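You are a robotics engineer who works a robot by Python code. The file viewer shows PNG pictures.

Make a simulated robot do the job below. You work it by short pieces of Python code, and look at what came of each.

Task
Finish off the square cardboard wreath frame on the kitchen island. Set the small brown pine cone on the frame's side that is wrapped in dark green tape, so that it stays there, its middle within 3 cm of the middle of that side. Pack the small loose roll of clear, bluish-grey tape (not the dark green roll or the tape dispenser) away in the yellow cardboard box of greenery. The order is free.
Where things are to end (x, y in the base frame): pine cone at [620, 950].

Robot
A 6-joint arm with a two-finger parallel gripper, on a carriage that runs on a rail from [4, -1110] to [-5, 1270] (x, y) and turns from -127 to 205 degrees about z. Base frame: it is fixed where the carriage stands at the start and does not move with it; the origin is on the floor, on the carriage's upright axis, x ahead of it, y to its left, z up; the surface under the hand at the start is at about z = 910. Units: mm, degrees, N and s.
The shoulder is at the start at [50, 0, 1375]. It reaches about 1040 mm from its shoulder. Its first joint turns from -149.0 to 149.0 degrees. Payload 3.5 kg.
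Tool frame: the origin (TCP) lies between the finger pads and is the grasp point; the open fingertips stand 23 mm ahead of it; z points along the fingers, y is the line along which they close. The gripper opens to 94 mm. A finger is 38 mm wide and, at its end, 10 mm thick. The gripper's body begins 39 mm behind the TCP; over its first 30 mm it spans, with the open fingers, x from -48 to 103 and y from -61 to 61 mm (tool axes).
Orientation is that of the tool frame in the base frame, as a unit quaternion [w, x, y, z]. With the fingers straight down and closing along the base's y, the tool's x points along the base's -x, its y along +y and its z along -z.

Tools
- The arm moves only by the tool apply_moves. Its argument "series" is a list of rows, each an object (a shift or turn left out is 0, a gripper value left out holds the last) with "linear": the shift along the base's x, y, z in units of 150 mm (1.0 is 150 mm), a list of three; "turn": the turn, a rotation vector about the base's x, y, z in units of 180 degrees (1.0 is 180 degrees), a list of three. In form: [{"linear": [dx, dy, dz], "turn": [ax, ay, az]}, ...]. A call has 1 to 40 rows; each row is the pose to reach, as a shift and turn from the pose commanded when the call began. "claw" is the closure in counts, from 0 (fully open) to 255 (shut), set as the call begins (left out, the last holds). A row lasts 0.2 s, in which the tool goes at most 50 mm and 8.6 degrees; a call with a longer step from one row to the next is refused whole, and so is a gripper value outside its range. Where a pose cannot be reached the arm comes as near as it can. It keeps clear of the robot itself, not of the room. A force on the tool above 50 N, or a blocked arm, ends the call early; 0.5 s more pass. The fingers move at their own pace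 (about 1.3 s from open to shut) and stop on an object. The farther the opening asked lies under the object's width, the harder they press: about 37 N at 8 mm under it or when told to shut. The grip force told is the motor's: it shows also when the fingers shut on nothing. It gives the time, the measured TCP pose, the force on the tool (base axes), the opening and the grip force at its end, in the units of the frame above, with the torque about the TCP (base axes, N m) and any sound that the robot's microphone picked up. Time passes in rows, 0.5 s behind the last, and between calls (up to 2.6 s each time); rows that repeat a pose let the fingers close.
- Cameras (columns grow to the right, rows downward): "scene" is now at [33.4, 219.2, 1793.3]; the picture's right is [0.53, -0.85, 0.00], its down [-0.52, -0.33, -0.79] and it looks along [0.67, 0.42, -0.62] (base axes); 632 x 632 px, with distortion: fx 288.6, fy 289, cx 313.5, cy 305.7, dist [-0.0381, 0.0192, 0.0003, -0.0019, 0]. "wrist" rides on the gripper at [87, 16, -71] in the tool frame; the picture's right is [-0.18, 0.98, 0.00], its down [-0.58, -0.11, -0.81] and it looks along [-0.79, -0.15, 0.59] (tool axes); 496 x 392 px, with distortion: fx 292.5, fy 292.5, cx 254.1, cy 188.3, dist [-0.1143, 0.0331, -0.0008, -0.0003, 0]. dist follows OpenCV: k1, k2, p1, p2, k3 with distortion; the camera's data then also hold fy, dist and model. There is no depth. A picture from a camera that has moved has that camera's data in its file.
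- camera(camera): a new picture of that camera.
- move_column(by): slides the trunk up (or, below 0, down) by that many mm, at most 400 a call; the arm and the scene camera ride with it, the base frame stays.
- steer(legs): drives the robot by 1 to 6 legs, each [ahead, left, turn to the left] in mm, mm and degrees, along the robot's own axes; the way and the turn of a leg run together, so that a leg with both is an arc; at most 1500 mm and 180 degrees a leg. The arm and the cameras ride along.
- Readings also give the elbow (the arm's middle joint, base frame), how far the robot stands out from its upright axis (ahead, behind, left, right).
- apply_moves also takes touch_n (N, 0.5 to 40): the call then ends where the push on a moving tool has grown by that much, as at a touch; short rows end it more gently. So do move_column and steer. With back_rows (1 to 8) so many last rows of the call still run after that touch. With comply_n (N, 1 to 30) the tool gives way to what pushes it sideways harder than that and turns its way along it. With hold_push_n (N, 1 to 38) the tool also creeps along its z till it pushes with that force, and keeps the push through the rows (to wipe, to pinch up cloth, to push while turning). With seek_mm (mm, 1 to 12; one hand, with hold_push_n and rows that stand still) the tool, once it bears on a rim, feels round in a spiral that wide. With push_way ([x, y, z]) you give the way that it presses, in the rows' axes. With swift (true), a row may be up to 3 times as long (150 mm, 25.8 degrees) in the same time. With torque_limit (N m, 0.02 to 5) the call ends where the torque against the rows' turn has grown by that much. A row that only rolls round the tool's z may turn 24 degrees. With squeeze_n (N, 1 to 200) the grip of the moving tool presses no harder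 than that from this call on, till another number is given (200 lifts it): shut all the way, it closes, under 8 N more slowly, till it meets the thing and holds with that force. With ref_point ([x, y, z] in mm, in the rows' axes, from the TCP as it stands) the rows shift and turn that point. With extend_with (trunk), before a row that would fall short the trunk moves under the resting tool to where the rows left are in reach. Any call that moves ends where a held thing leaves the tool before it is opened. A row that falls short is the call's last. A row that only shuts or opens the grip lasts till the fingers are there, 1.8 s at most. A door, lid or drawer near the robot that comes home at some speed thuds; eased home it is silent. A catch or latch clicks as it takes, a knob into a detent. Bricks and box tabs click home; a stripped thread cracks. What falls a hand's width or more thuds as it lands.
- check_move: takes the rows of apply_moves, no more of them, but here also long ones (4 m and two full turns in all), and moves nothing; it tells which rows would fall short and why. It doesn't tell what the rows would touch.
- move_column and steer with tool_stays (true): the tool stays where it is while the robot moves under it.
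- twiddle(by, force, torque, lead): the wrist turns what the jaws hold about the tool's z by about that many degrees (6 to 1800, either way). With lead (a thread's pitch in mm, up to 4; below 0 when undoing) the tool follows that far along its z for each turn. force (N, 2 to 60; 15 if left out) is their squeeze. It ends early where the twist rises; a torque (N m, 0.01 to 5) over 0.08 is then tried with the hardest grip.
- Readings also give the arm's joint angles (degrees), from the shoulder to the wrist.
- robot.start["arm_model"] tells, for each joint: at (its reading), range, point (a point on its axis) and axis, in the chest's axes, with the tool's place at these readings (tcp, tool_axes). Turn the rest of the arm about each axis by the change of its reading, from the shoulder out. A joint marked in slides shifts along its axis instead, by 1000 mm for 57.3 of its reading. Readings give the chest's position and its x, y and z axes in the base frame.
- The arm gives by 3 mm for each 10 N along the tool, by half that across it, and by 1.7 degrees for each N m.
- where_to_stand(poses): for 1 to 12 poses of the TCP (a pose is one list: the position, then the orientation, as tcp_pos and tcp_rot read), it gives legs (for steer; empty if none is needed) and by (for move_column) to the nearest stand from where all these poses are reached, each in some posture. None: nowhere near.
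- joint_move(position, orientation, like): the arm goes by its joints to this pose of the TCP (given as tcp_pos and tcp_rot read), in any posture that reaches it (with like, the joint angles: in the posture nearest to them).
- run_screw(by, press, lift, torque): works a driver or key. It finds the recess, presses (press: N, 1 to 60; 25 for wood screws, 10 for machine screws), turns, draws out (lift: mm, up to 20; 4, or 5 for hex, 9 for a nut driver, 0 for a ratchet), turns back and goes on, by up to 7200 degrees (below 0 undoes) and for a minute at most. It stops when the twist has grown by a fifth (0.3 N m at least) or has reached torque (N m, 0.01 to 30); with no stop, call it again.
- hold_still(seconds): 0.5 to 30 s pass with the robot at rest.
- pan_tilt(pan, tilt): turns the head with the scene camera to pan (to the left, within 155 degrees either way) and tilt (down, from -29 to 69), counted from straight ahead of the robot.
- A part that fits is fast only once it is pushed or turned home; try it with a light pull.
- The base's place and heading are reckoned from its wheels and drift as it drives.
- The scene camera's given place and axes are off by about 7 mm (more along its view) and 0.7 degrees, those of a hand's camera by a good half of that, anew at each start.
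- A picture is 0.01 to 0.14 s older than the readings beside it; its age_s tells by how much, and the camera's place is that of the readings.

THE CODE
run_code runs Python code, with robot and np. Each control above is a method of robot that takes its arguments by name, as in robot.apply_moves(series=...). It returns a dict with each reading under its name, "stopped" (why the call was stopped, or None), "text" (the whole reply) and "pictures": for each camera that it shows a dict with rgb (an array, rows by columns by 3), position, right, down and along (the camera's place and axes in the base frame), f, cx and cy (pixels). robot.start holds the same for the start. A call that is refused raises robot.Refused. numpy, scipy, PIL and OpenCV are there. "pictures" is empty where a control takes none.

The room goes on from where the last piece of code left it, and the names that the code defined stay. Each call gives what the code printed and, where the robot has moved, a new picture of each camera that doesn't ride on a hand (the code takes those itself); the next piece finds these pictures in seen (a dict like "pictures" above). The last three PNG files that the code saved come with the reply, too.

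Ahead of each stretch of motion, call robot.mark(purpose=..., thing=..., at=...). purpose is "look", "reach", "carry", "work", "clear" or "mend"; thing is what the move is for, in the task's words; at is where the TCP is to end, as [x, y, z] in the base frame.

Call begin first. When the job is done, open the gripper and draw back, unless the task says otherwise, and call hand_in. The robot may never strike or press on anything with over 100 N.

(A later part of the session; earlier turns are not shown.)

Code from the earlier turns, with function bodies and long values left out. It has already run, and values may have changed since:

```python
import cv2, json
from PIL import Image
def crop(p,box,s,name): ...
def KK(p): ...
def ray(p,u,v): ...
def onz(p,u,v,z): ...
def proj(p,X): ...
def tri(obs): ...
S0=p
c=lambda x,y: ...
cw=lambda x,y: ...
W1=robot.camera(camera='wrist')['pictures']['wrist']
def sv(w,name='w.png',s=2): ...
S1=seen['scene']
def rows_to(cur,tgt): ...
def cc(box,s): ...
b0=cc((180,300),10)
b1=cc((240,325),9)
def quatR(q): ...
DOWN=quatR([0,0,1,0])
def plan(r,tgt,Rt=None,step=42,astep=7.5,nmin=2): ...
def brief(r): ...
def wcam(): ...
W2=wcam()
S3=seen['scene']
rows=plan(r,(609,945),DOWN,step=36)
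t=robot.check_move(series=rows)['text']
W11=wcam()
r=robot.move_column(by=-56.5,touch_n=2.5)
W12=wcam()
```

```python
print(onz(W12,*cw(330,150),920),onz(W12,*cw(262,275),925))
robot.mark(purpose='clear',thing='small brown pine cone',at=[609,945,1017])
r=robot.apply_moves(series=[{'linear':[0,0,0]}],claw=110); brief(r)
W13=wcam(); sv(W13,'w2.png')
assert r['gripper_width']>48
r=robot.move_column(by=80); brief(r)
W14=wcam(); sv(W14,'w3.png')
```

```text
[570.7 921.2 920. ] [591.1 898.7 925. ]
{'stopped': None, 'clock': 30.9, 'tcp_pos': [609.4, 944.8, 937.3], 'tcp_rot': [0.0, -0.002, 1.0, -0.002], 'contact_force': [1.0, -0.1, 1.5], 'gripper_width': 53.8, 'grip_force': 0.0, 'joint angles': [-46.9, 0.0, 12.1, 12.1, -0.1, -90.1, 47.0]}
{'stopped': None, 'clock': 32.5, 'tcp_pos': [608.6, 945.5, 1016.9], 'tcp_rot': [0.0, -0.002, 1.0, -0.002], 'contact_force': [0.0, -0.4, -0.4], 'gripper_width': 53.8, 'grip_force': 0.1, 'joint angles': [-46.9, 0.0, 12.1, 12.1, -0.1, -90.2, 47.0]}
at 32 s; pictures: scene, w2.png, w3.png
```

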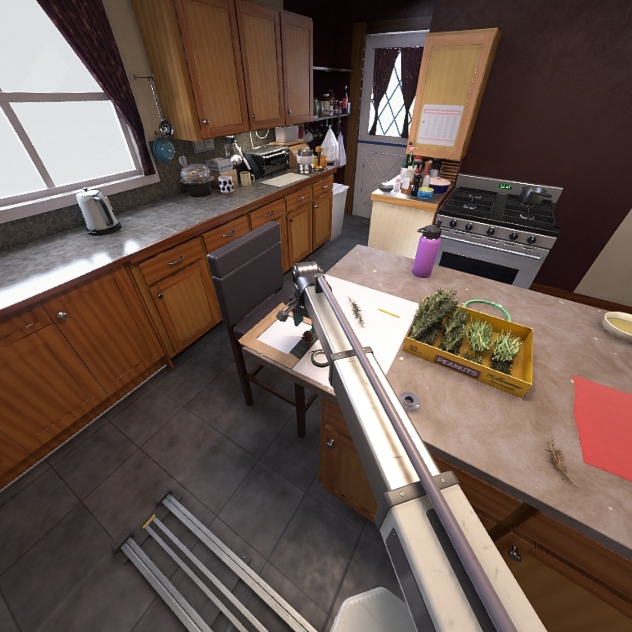

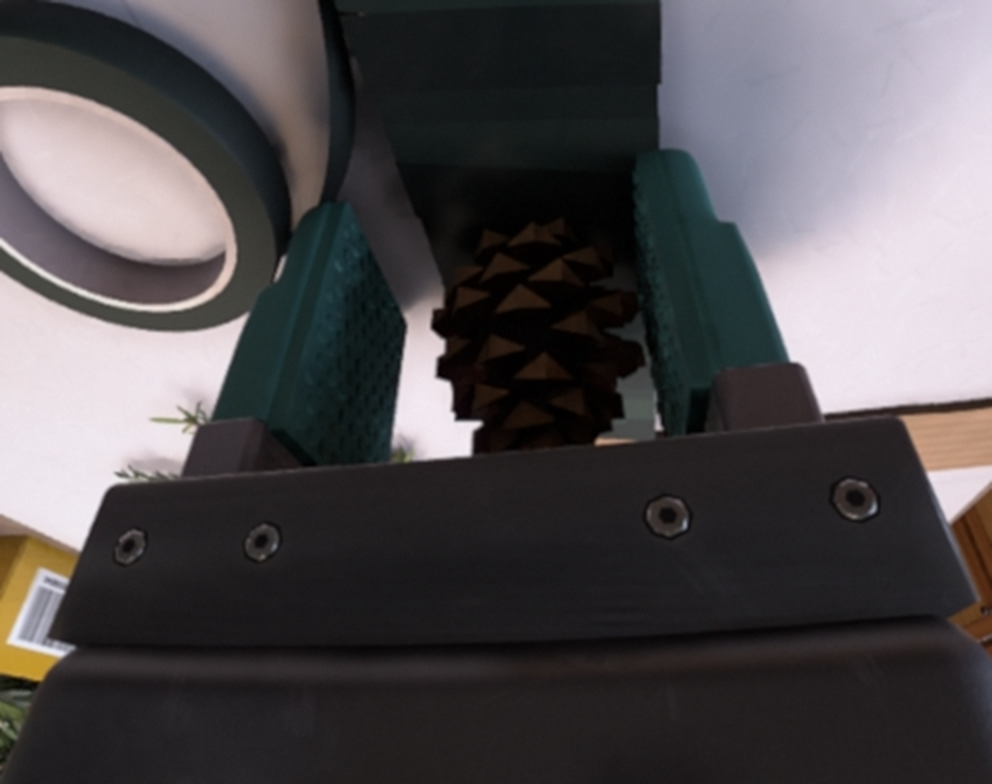

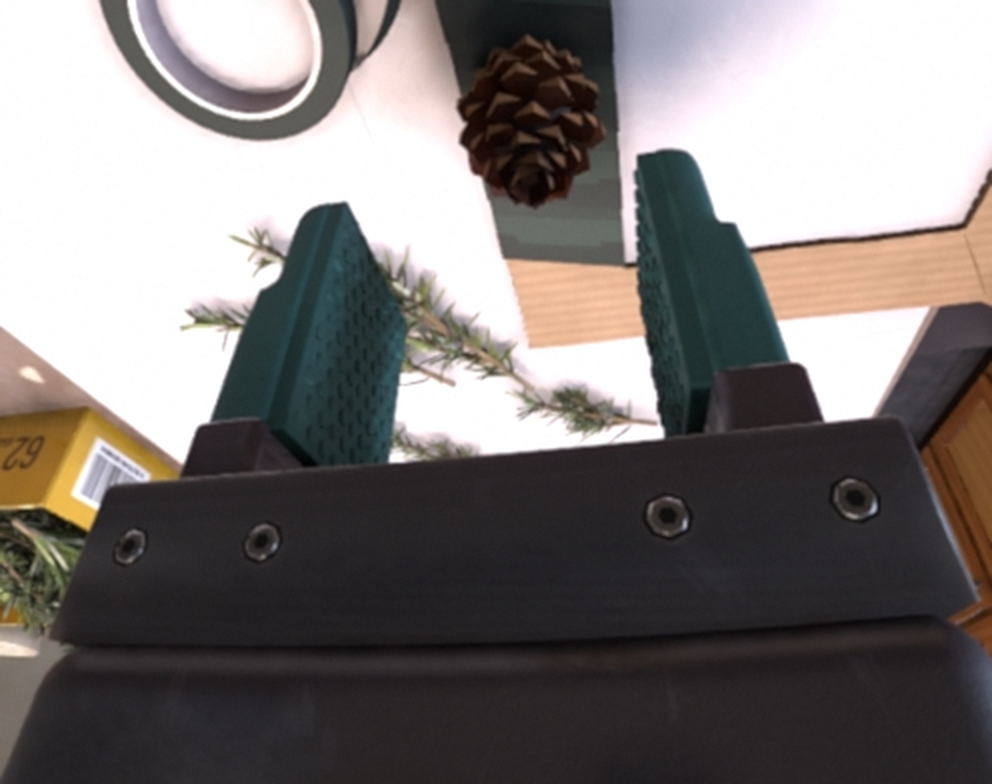

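```python
S7=seen['scene']
print('cone',onz(W14,*cw(531,121),934))
from PIL import ImageDraw
def ortho(p,z,xr=(730,1020),yr=(295,690),s=2):
    xs=np.arange(xr[1],xr[0],-1/s); ys=np.arange(yr[1],yr[0],-1/s)
    Y,X=np.meshgrid(ys,xs)
    uv=proj(p,np.stack([X.ravel(),Y.ravel(),np.full(X.size,z)],1)).astype(np.float32)
    im=cv2.remap(p['rgb'],uv[:,0].reshape(X.shape),uv[:,1].reshape(X.shape),cv2.INTER_CUBIC)
    im=Image.fromarray(im); d=ImageDraw.Draw(im)
    for x in range((xr[0]//50+1)*50,xr[1],50): d.line([(0,(xr[1]-x)*s),(im.width,(xr[1]-x)*s)],fill=(0,200,255)); d.text((2,(xr[1]-x)*s),str(x),fill=(255,0,0))
    for y in range((yr[0]//50+1)*50,yr[1],50): d.line([((yr[1]-y)*s,0),((yr[1]-y)*s,im.height)],fill=(0,200,255)); d.text(((yr[1]-y)*s+2,2),str(y),fill=(255,0,0))
    return np.array(im)
Image.fromarray(np.vstack([np.hstack([ortho(W2,912),ortho(W1,912)]),np.hstack([ortho(S0,912),ortho(S7,912)])])).save('a.png')
crop(W2,(185,0,435,200),5,'w2.png')
crop(S7,(395,280,545,420),8,'b.png')
```

```text
cone [608.4 950.4 934. ]
at 32 s; pictures: a.png, w2.png, b.png
```

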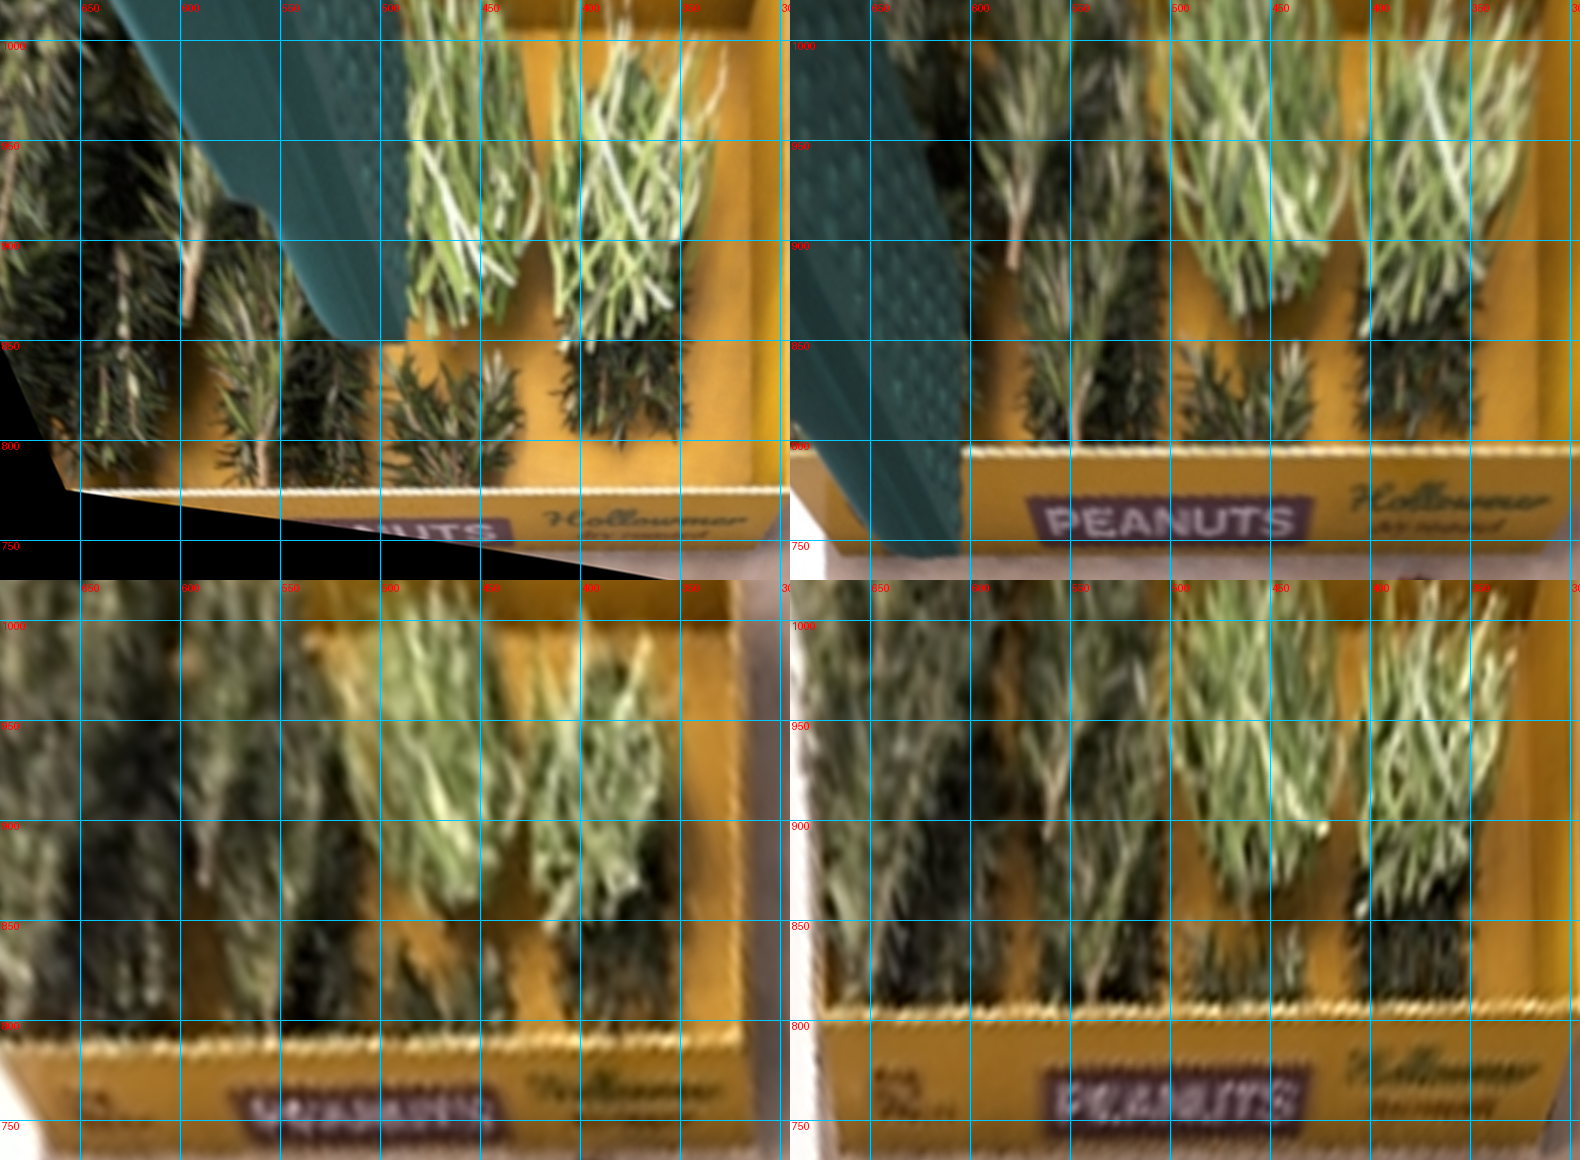

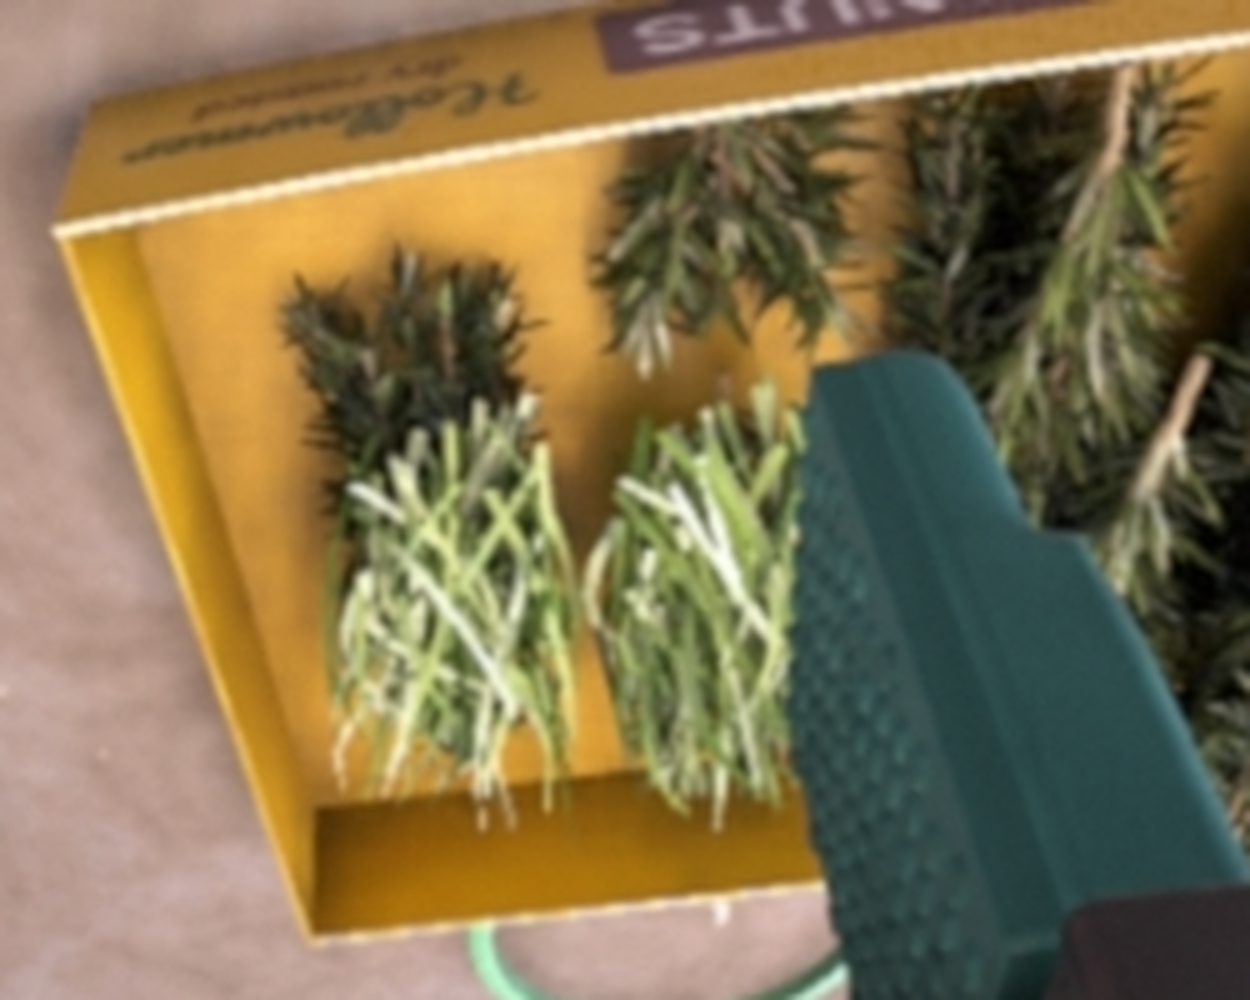

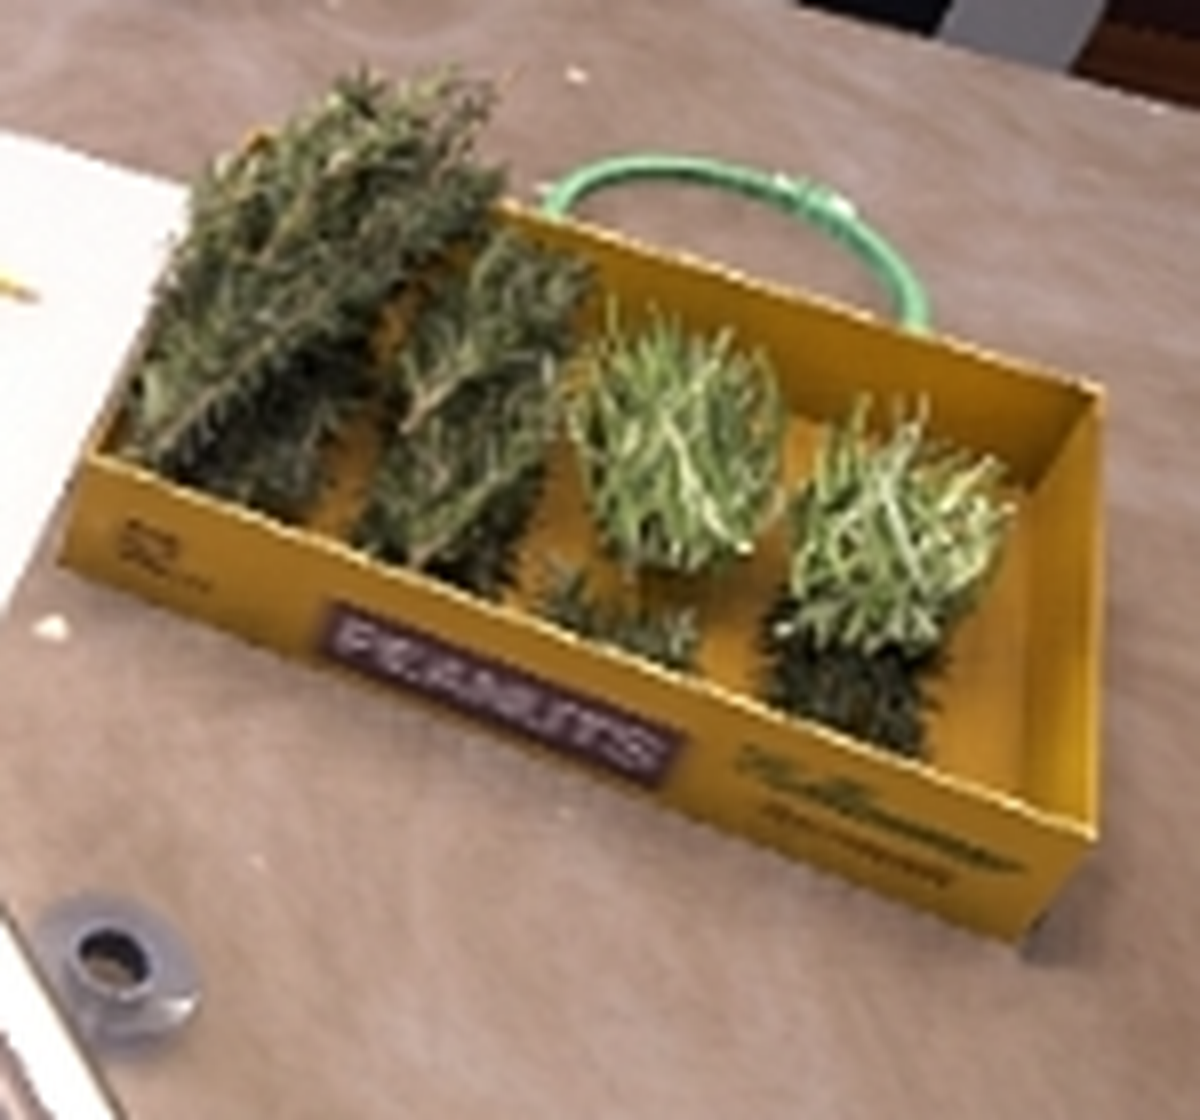

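```python
def ortho0(p,z,xr,yr,s):
    xs=np.arange(xr[1],xr[0],-1/s); ys=np.arange(yr[1],yr[0],-1/s)
    Y,X=np.meshgrid(ys,xs)
    uv=proj(p,np.stack([X.ravel(),Y.ravel(),np.full(X.size,z)],1)).astype(np.float32)
    return cv2.remap(p['rgb'],uv[:,0].reshape(X.shape),uv[:,1].reshape(X.shape),cv2.INTER_CUBIC).astype(float)
def ncc(a,b):
    a=a-a.mean((0,1));b=b-b.mean((0,1));return (a*b).sum()/np.sqrt((a*a).sum()*(b*b).sum())
for n,xr,yr in [('dark right',(797,825),(340,415)),('short',(797,835),(425,485)),('light right',(825,900),(345,415)),('light mid',(840,900),(425,465))]:
    zs=np.arange(905,1000,3); sc=[ncc(ortho0(W1,z,xr,yr,1),ortho0(W2,z,xr,yr,1)) for z in zs]
    print(n,zs[np.argmax(sc)],round(max(sc),2))
crop(W1,(160,95,360,225),6,'w3.png')
w2=cc((185,0),5)
crop(S3,(398,366,432,400),28,'a.png')
crop(S1,(380,419,414,453),28,'b.png')
```

```text
dark right 923 0.87
short 926 0.69
light right 965 0.6
light mid 959 0.81
at 32 s; pictures: w3.png, a.png, b.png
```

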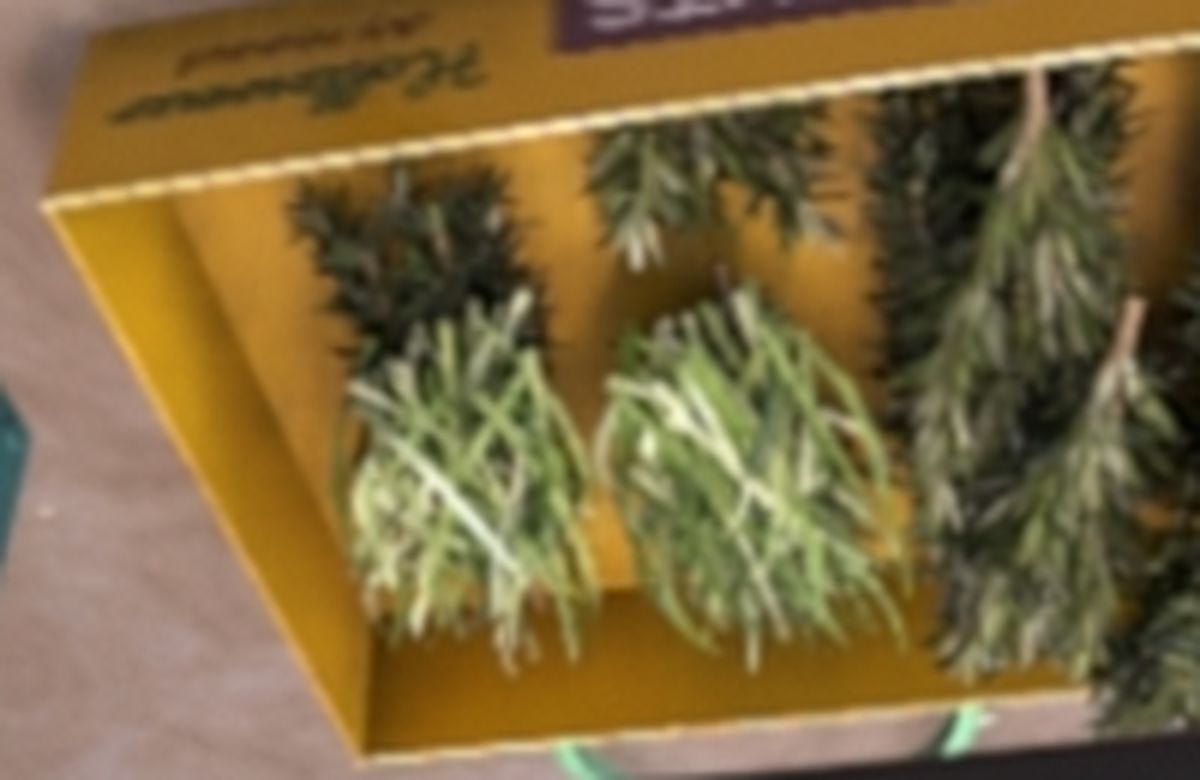

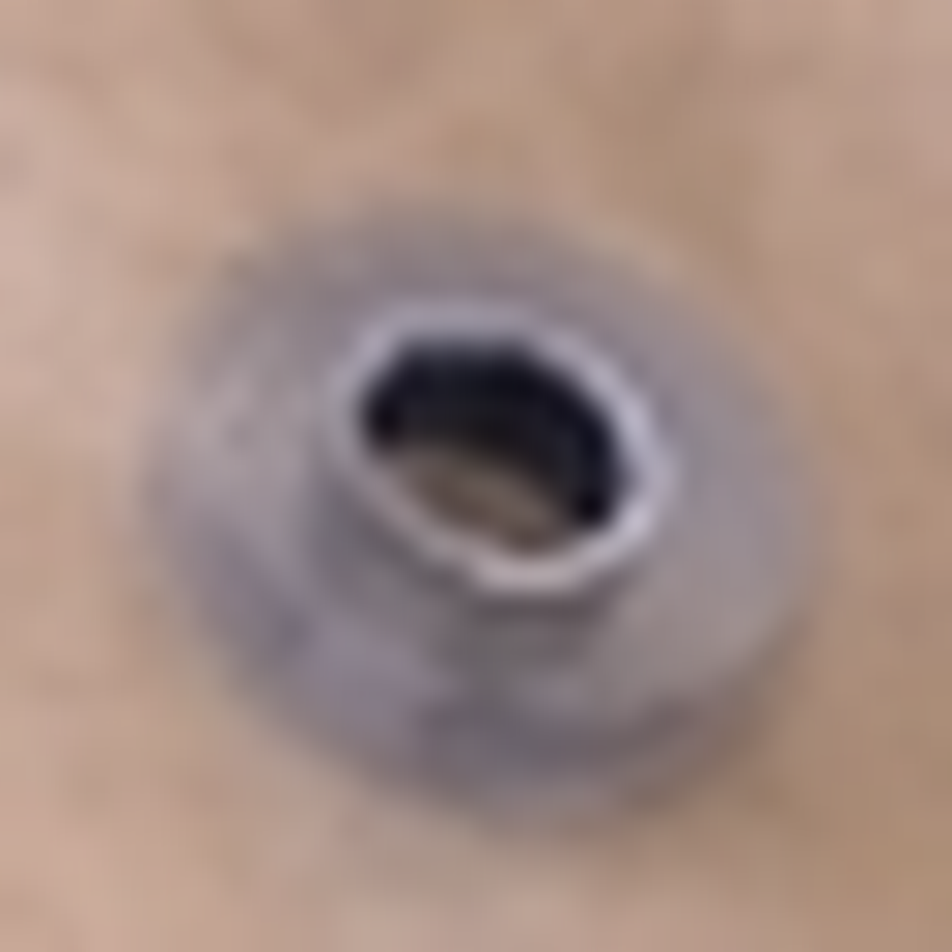

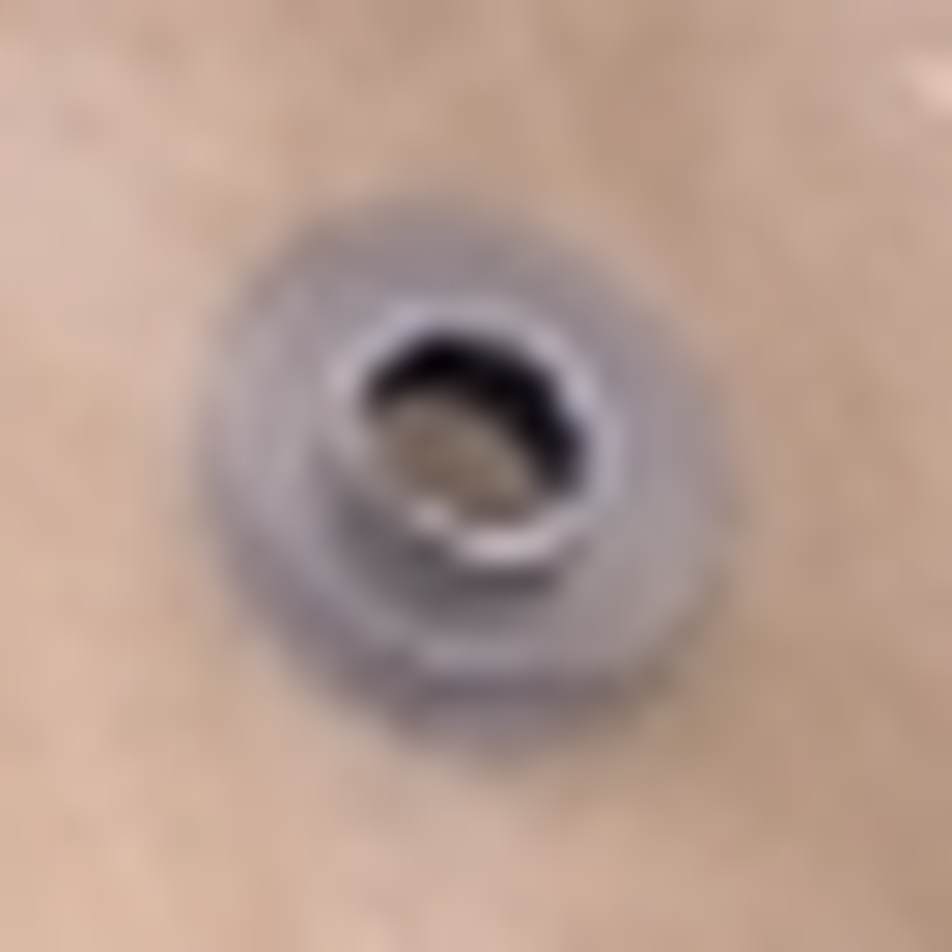

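```python
print(onz(S3,*cc((398,366),28)(497,450),924),onz(S1,*cc((380,419),28)(475,430),924))
robot.mark(purpose='reach',thing='roll of clear, bluish-grey tape',at=[555,585,935])
r=robot.apply_moves(series=plan(r,(556,585),DOWN),claw=20); brief(r)
W15=wcam(); sv(W15,'w3.png')
```

```text
[554.1 585.4 924. ] [555.8 585.5 924. ]
{'stopped': None, 'clock': 35.6, 'tcp_pos': [556.3, 584.5, 1016.7], 'tcp_rot': [0.0, -0.001, 1.0, -0.002], 'contact_force': [0.1, -0.4, 0.3], 'gripper_width': 86.3, 'grip_force': 0.1, 'joint angles': [-25.4, 0.0, 4.6, 4.6, -0.1, -90.1, 25.4]}
at 36 s; pictures: scene, w3.png
```

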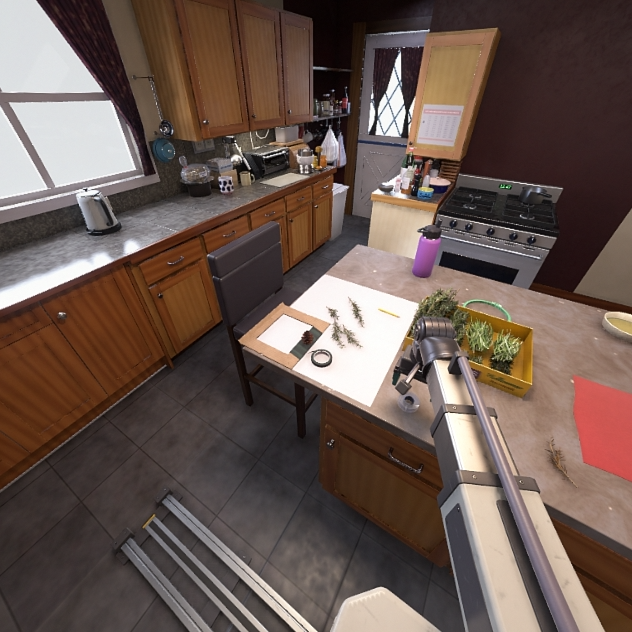

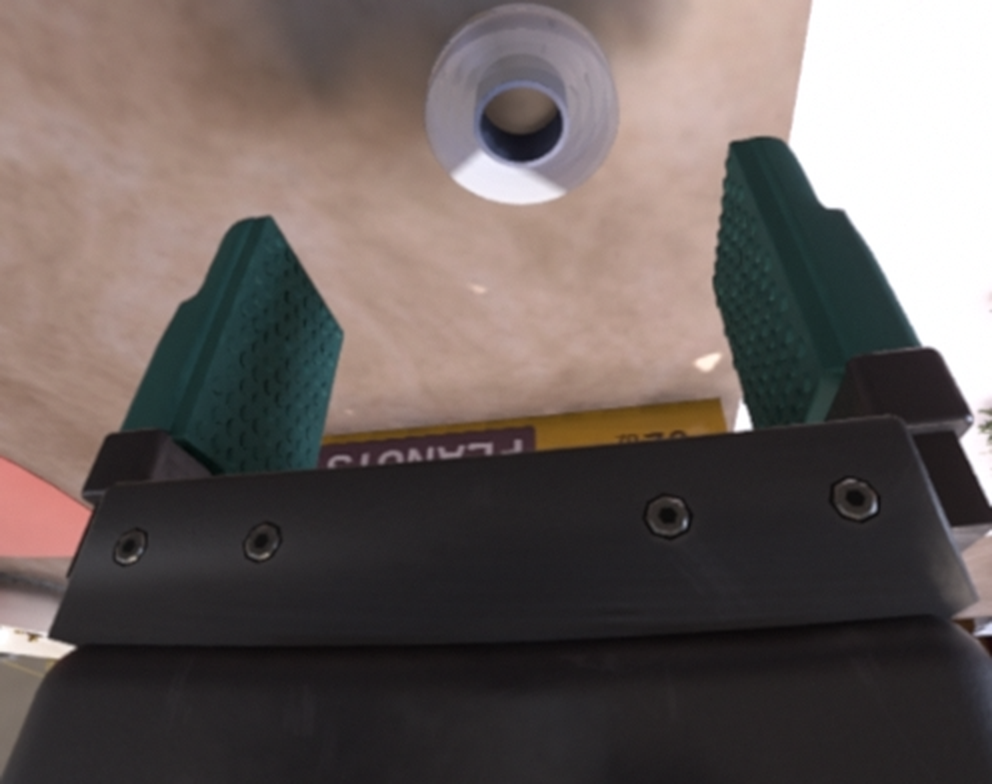

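```python
for z in (922,925,928):
    P=np.array([onz(W15,*cw(*xy),z) for xy in [(426,120),(450,178),(520,205),(585,181),(619,115)]])[:,:2]
    A=np.c_[2*P,np.ones(len(P))]; s=np.linalg.lstsq(A,(P**2).sum(1),rcond=None)[0]
    print(z,s[:2],np.sqrt(s[2]+s[0]**2+s[1]**2),onz(W15,*cw(522,123),z))
print('hole far top',[onz(W15,*cw(521,162),z) for z in (922,925,928)],'bottom',onz(W15,*cw(521,134),909))
```

```text
922 [562.8 586.1] 29.16498193404246 [561.6 586.5 922. ]
925 [561.1 586.4] 28.631801277125994 [559.9 586.8 925. ]
928 [559.3 586.7] 28.09862062017078 [558.2 587.  928. ]
hole far top [array([575., 584., 922.]), array([573. , 584.3, 925. ]), array([571.1, 584.6, 928. ])] bottom [572.9 584.5 909. ]
at 36 s; pictures: none, as the robot has not moved
```

```python
robot.mark(purpose='reach',thing='roll of clear, bluish-grey tape',at=[556,585,935])
r=robot.move_column(by=-65); brief(r)
assert not r['stopped']
r=robot.move_column(by=934.8-r['tcp_pos'][2],touch_n=3); brief(r)
W16=wcam(); sv(W16,'w2.png')
assert r['tcp_pos'][2]<938
r=robot.apply_moves(series=[{'linear':[0,0,0]}],claw=255,squeeze_n=22); brief(r)
W17=wcam(); sv(W17,'w3.png')
rg=r
```

```text
{'stopped': None, 'clock': 37.0, 'tcp_pos': [555.7, 584.5, 953.1], 'tcp_rot': [0.0, -0.001, 1.0, -0.002], 'contact_force': [-0.5, -0.3, 0.4], 'gripper_width': 86.3, 'grip_force': 0.0, 'joint angles': [-25.3, 0.0, 4.6, 4.6, -0.2, -90.1, 25.4]}
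{'stopped': None, 'clock': 38.5, 'tcp_pos': [555.2, 585.4, 932.9], 'tcp_rot': [0.0, -0.001, 1.0, -0.002], 'contact_force': [0.3, -0.7, 0.3], 'gripper_width': 86.3, 'grip_force': 0.0, 'joint angles': [-25.4, 0.0, 4.6, 4.6, -0.2, -90.1, 25.4]}
{'stopped': None, 'clock': 40.3, 'tcp_pos': [555.2, 585.4, 933.1], 'tcp_rot': [0.0, -0.001, 1.0, -0.002], 'contact_force': [0.0, 0.3, 0.7], 'gripper_width': 56.6, 'grip_force': 21.3, 'joint angles': [-25.3, 0.0, 4.6, 4.6, -0.2, -90.1, 25.4]}
at 40 s; pictures: scene, w2.png, w3.png
```

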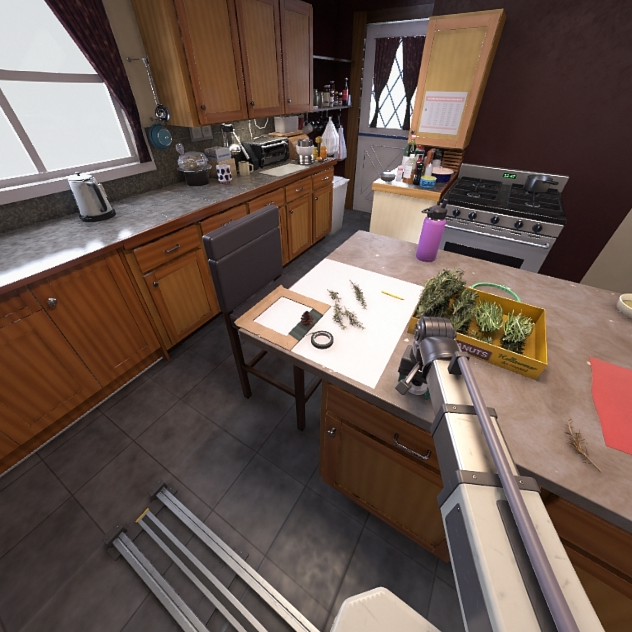

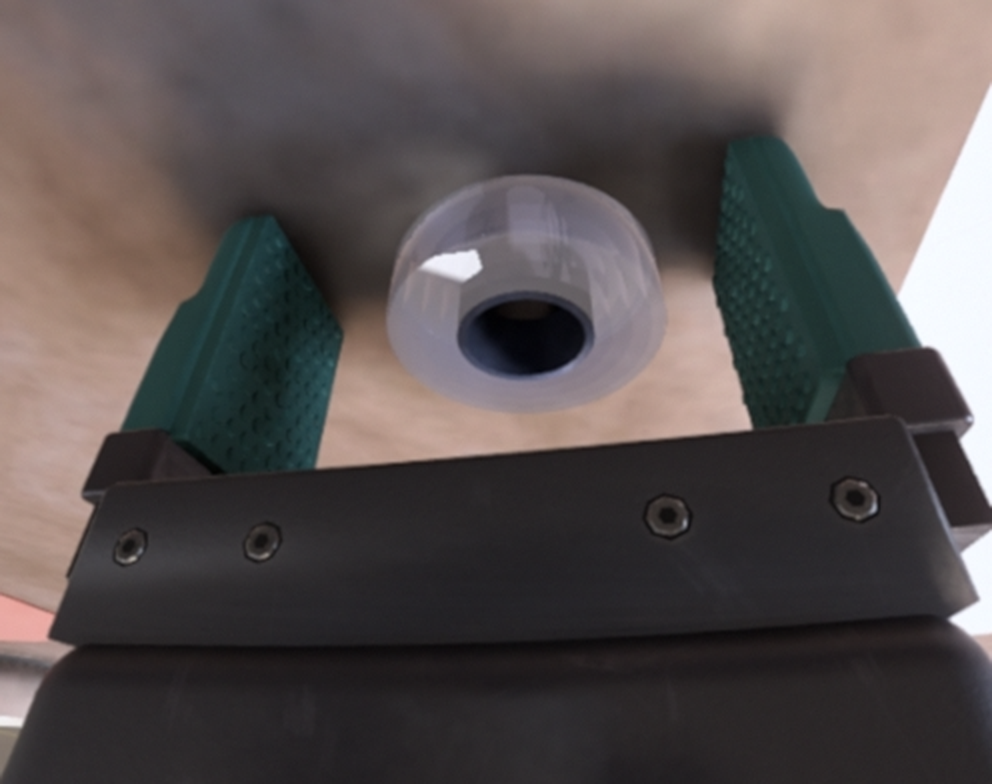

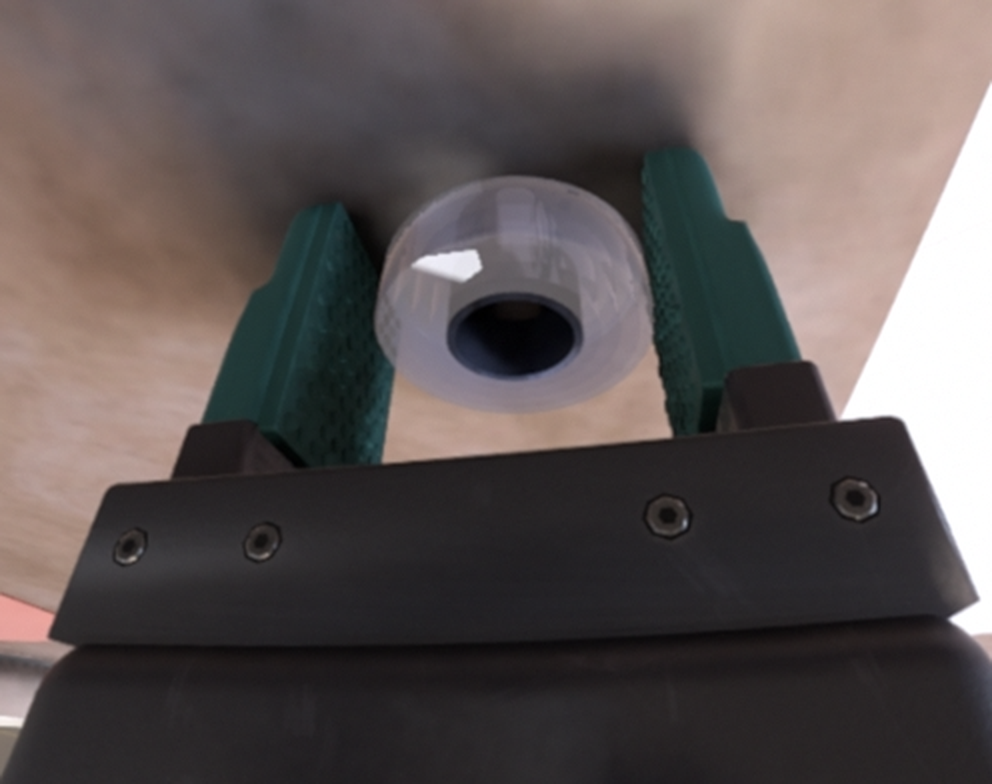

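```python
print(tri([(W15,*cw(522,123)),(W16,*cw(526,335))]))
robot.mark(purpose='carry',thing='roll of clear, bluish-grey tape',at=[784,450,952])
r=robot.move_column(by=92); brief(r)
assert not r['stopped'] and r['gripper_width']>50
r=robot.apply_moves(series=plan(r,(784,450),DOWN,step=36)); brief(r)
W18=wcam(); sv(W18,'w3.png')
```

```text
(array([557.3, 586.8, 929.5]), [0.3364269571235527, 0.3364269571233152])
{'stopped': None, 'clock': 41.8, 'tcp_pos': [555.9, 583.7, 1025.8], 'tcp_rot': [0.0, -0.001, 1.0, -0.002], 'contact_force': [0.1, 0.1, -0.3], 'gripper_width': 56.6, 'grip_force': 21.5, 'joint angles': [-25.3, 0.0, 4.6, 4.6, -0.2, -90.1, 25.4]}
{'stopped': None, 'clock': 44.5, 'tcp_pos': [783.9, 449.9, 1026.0], 'tcp_rot': [0.002, 0.002, 1.0, 0.002], 'contact_force': [0.4, -0.4, 0.1], 'gripper_width': 56.6, 'grip_force': 21.3, 'joint angles': [-8.1, 0.0, 9.8, 9.8, 0.2, -89.8, 8.6]}
at 45 s; pictures: scene, w3.png
```

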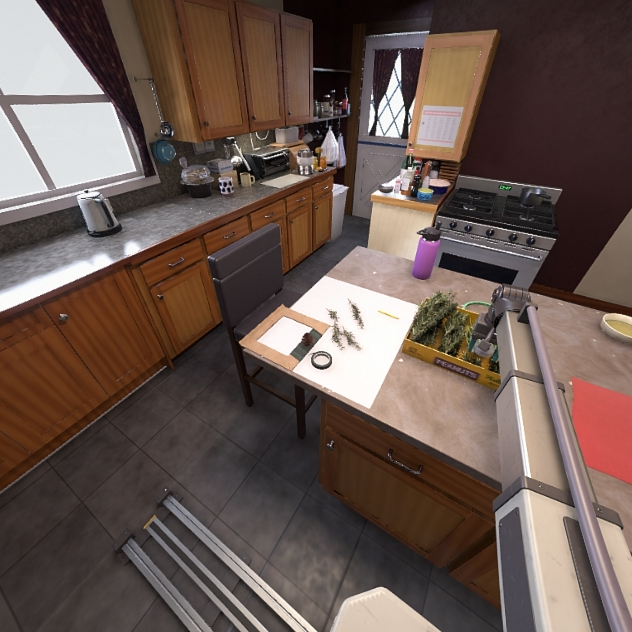

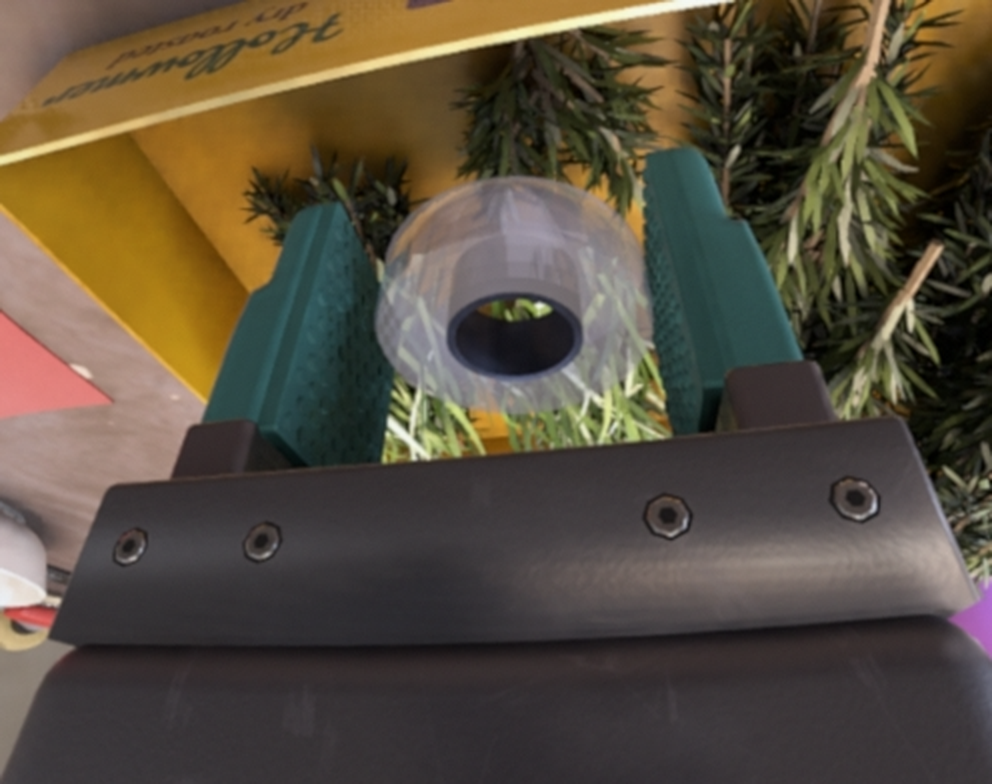

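```python
print([onz(W18,*cw(*xy),971.5) for xy in [(300,89),(500,44),(650,13)]])
im=Image.fromarray(W18['rgb']).resize((992,784),Image.LANCZOS); d=ImageDraw.Draw(im)
a=np.linspace(0,2*np.pi,40)
for z,col in ((928,'red'),(971.5,'cyan')):
    d.line([tuple(x) for x in proj(W18,np.c_[786+28.5*np.cos(a),450+28.5*np.sin(a),np.full(40,z)])*2+.5],fill=col,width=2)
for s in (-1,1):
    d.line([tuple(x) for x in proj(W18,[[784+i,450+s*j,928] for i,j in [(-19,28),(19,28),(19,44),(-19,44),(-19,28)]])*2+.5],fill='magenta',width=2)
im.save('a.png')
```

```text
[array([749.9, 409.7, 971.5]), array([749.5, 454.4, 971.5]), array([748.8, 485. , 971.5])]
at 45 s; pictures: a.png
```

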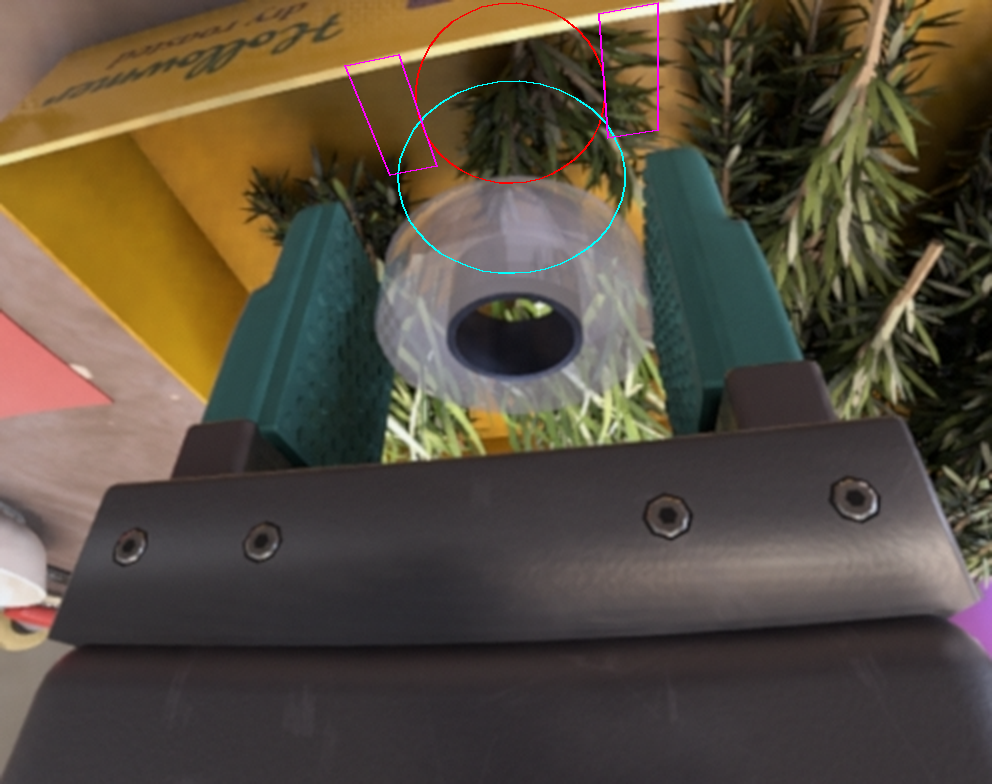

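```python
robot.mark(purpose='carry',thing='roll of clear, bluish-grey tape',at=[784,450,950])
r=robot.move_column(by=942-r['tcp_pos'][2],touch_n=2.5); print(r['text'])
W19=wcam(); sv(W19,'w3.png')
```

```text
clock: 49.0
tcp_pos: [783.0, 449.8, 962.3]
tcp_rot: [0.003, 0.002, 1.0, 0.002]
contact_force: [-0.4, -0.2, 0.1]
ft_torque: [-0.02, -0.04, -0.02]
gripper_width: 56.6
grip_force: 21.7
joint angles: [-8.1, 0.0, 9.8, 9.8, 0.2, -89.7, 8.6]
elbow: [687.1, 435.0, 1131.0]
trunk travel left (down, up): [-659.0, 311.0]
robot x, y, heading: [-2.2, 340.6, 0.4]
stands out: [833.0, 218.0, 1137.0, 1663.0]
chest position: [-1.0, 342.5, 1133.7]
chest axes: [[1.0, 0.0038, 0.0003], [-0.0038, 1.0, 0.0], [-0.0003, 0.0, 1.0]]
head pan, tilt: [32.2, 38.2]
stops so far: 1, the hardest at 78 N
stopped: the force on the tool changed by as much as was asked; the commanded pose is now the measured one
at 49 s; pictures: scene, w3.png
```

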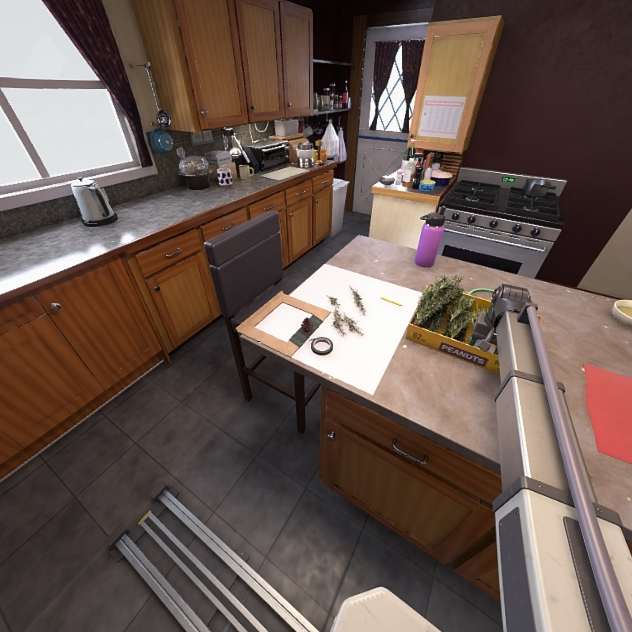

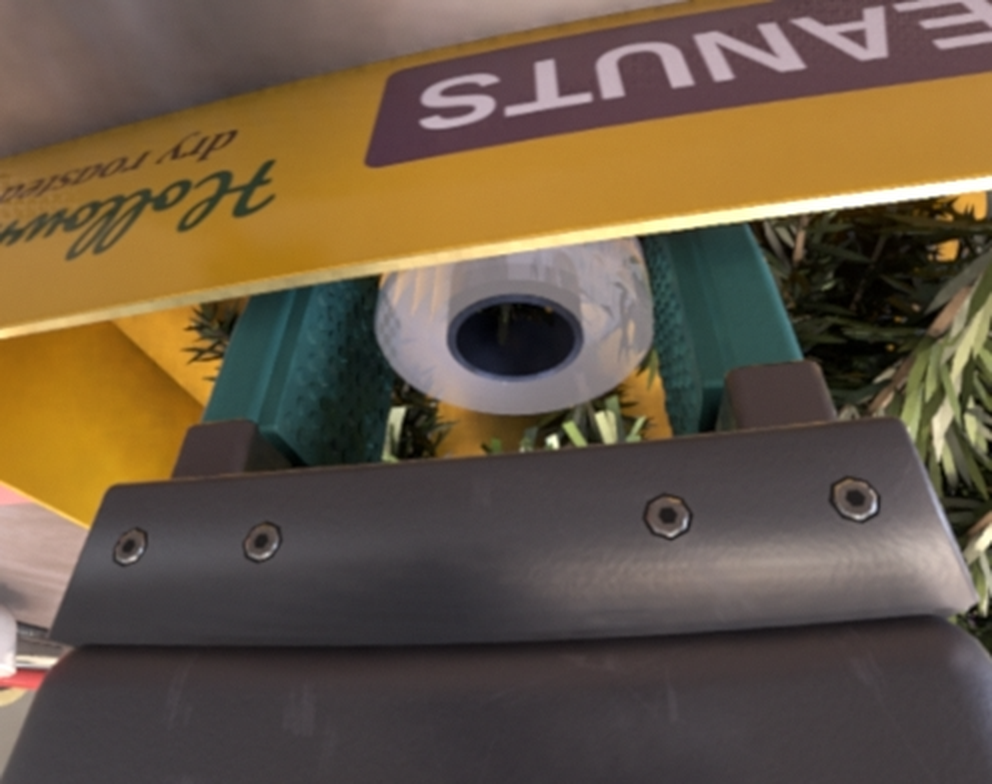

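```python
robot.mark(purpose='clear',thing='roll of clear, bluish-grey tape',at=[783,450,1062])
r=robot.apply_moves(series=[{'linear':[0,0,0]}],claw=62); brief(r)
W20=wcam(); sv(W20,'w2.png')
assert r['gripper_width']>65
r=robot.move_column(by=100); print(r['text'])
W21=wcam(); sv(W21,'w3.png')
```

```text
{'stopped': None, 'clock': 49.7, 'tcp_pos': [783.0, 449.8, 962.2], 'tcp_rot': [0.003, 0.002, 1.0, 0.002], 'contact_force': [-0.2, 0.6, 0.0], 'gripper_width': 71.0, 'grip_force': 0.1, 'joint angles': [-8.1, 0.0, 9.8, 9.8, 0.1, -89.7, 8.6]}
clock: 51.5
tcp_pos: [783.0, 449.8, 1061.7]
tcp_rot: [0.003, 0.002, 1.0, 0.002]
contact_force: [0.6, -0.1, -0.5]
ft_torque: [0.0, 0.02, -0.01]
gripper_width: 71.0
grip_force: 0.1
joint angles: [-8.1, 0.0, 9.8, 9.8, 0.1, -89.7, 8.6]
elbow: [686.8, 436.1, 1231.5]
trunk travel left (down, up): [-759.0, 211.0]
robot x, y, heading: [-2.2, 340.7, 0.4]
stands out: [833.0, 219.0, 1137.0, 1663.0]
chest position: [-0.9, 341.6, 1234.7]
chest axes: [[1.0, 0.0039, -0.0001], [-0.0039, 1.0, 0.0], [0.0001, 0.0, 1.0]]
head pan, tilt: [32.2, 38.2]
stops so far: 1, the hardest at 78 N
at 51 s; pictures: scene, w2.png, w3.png
```

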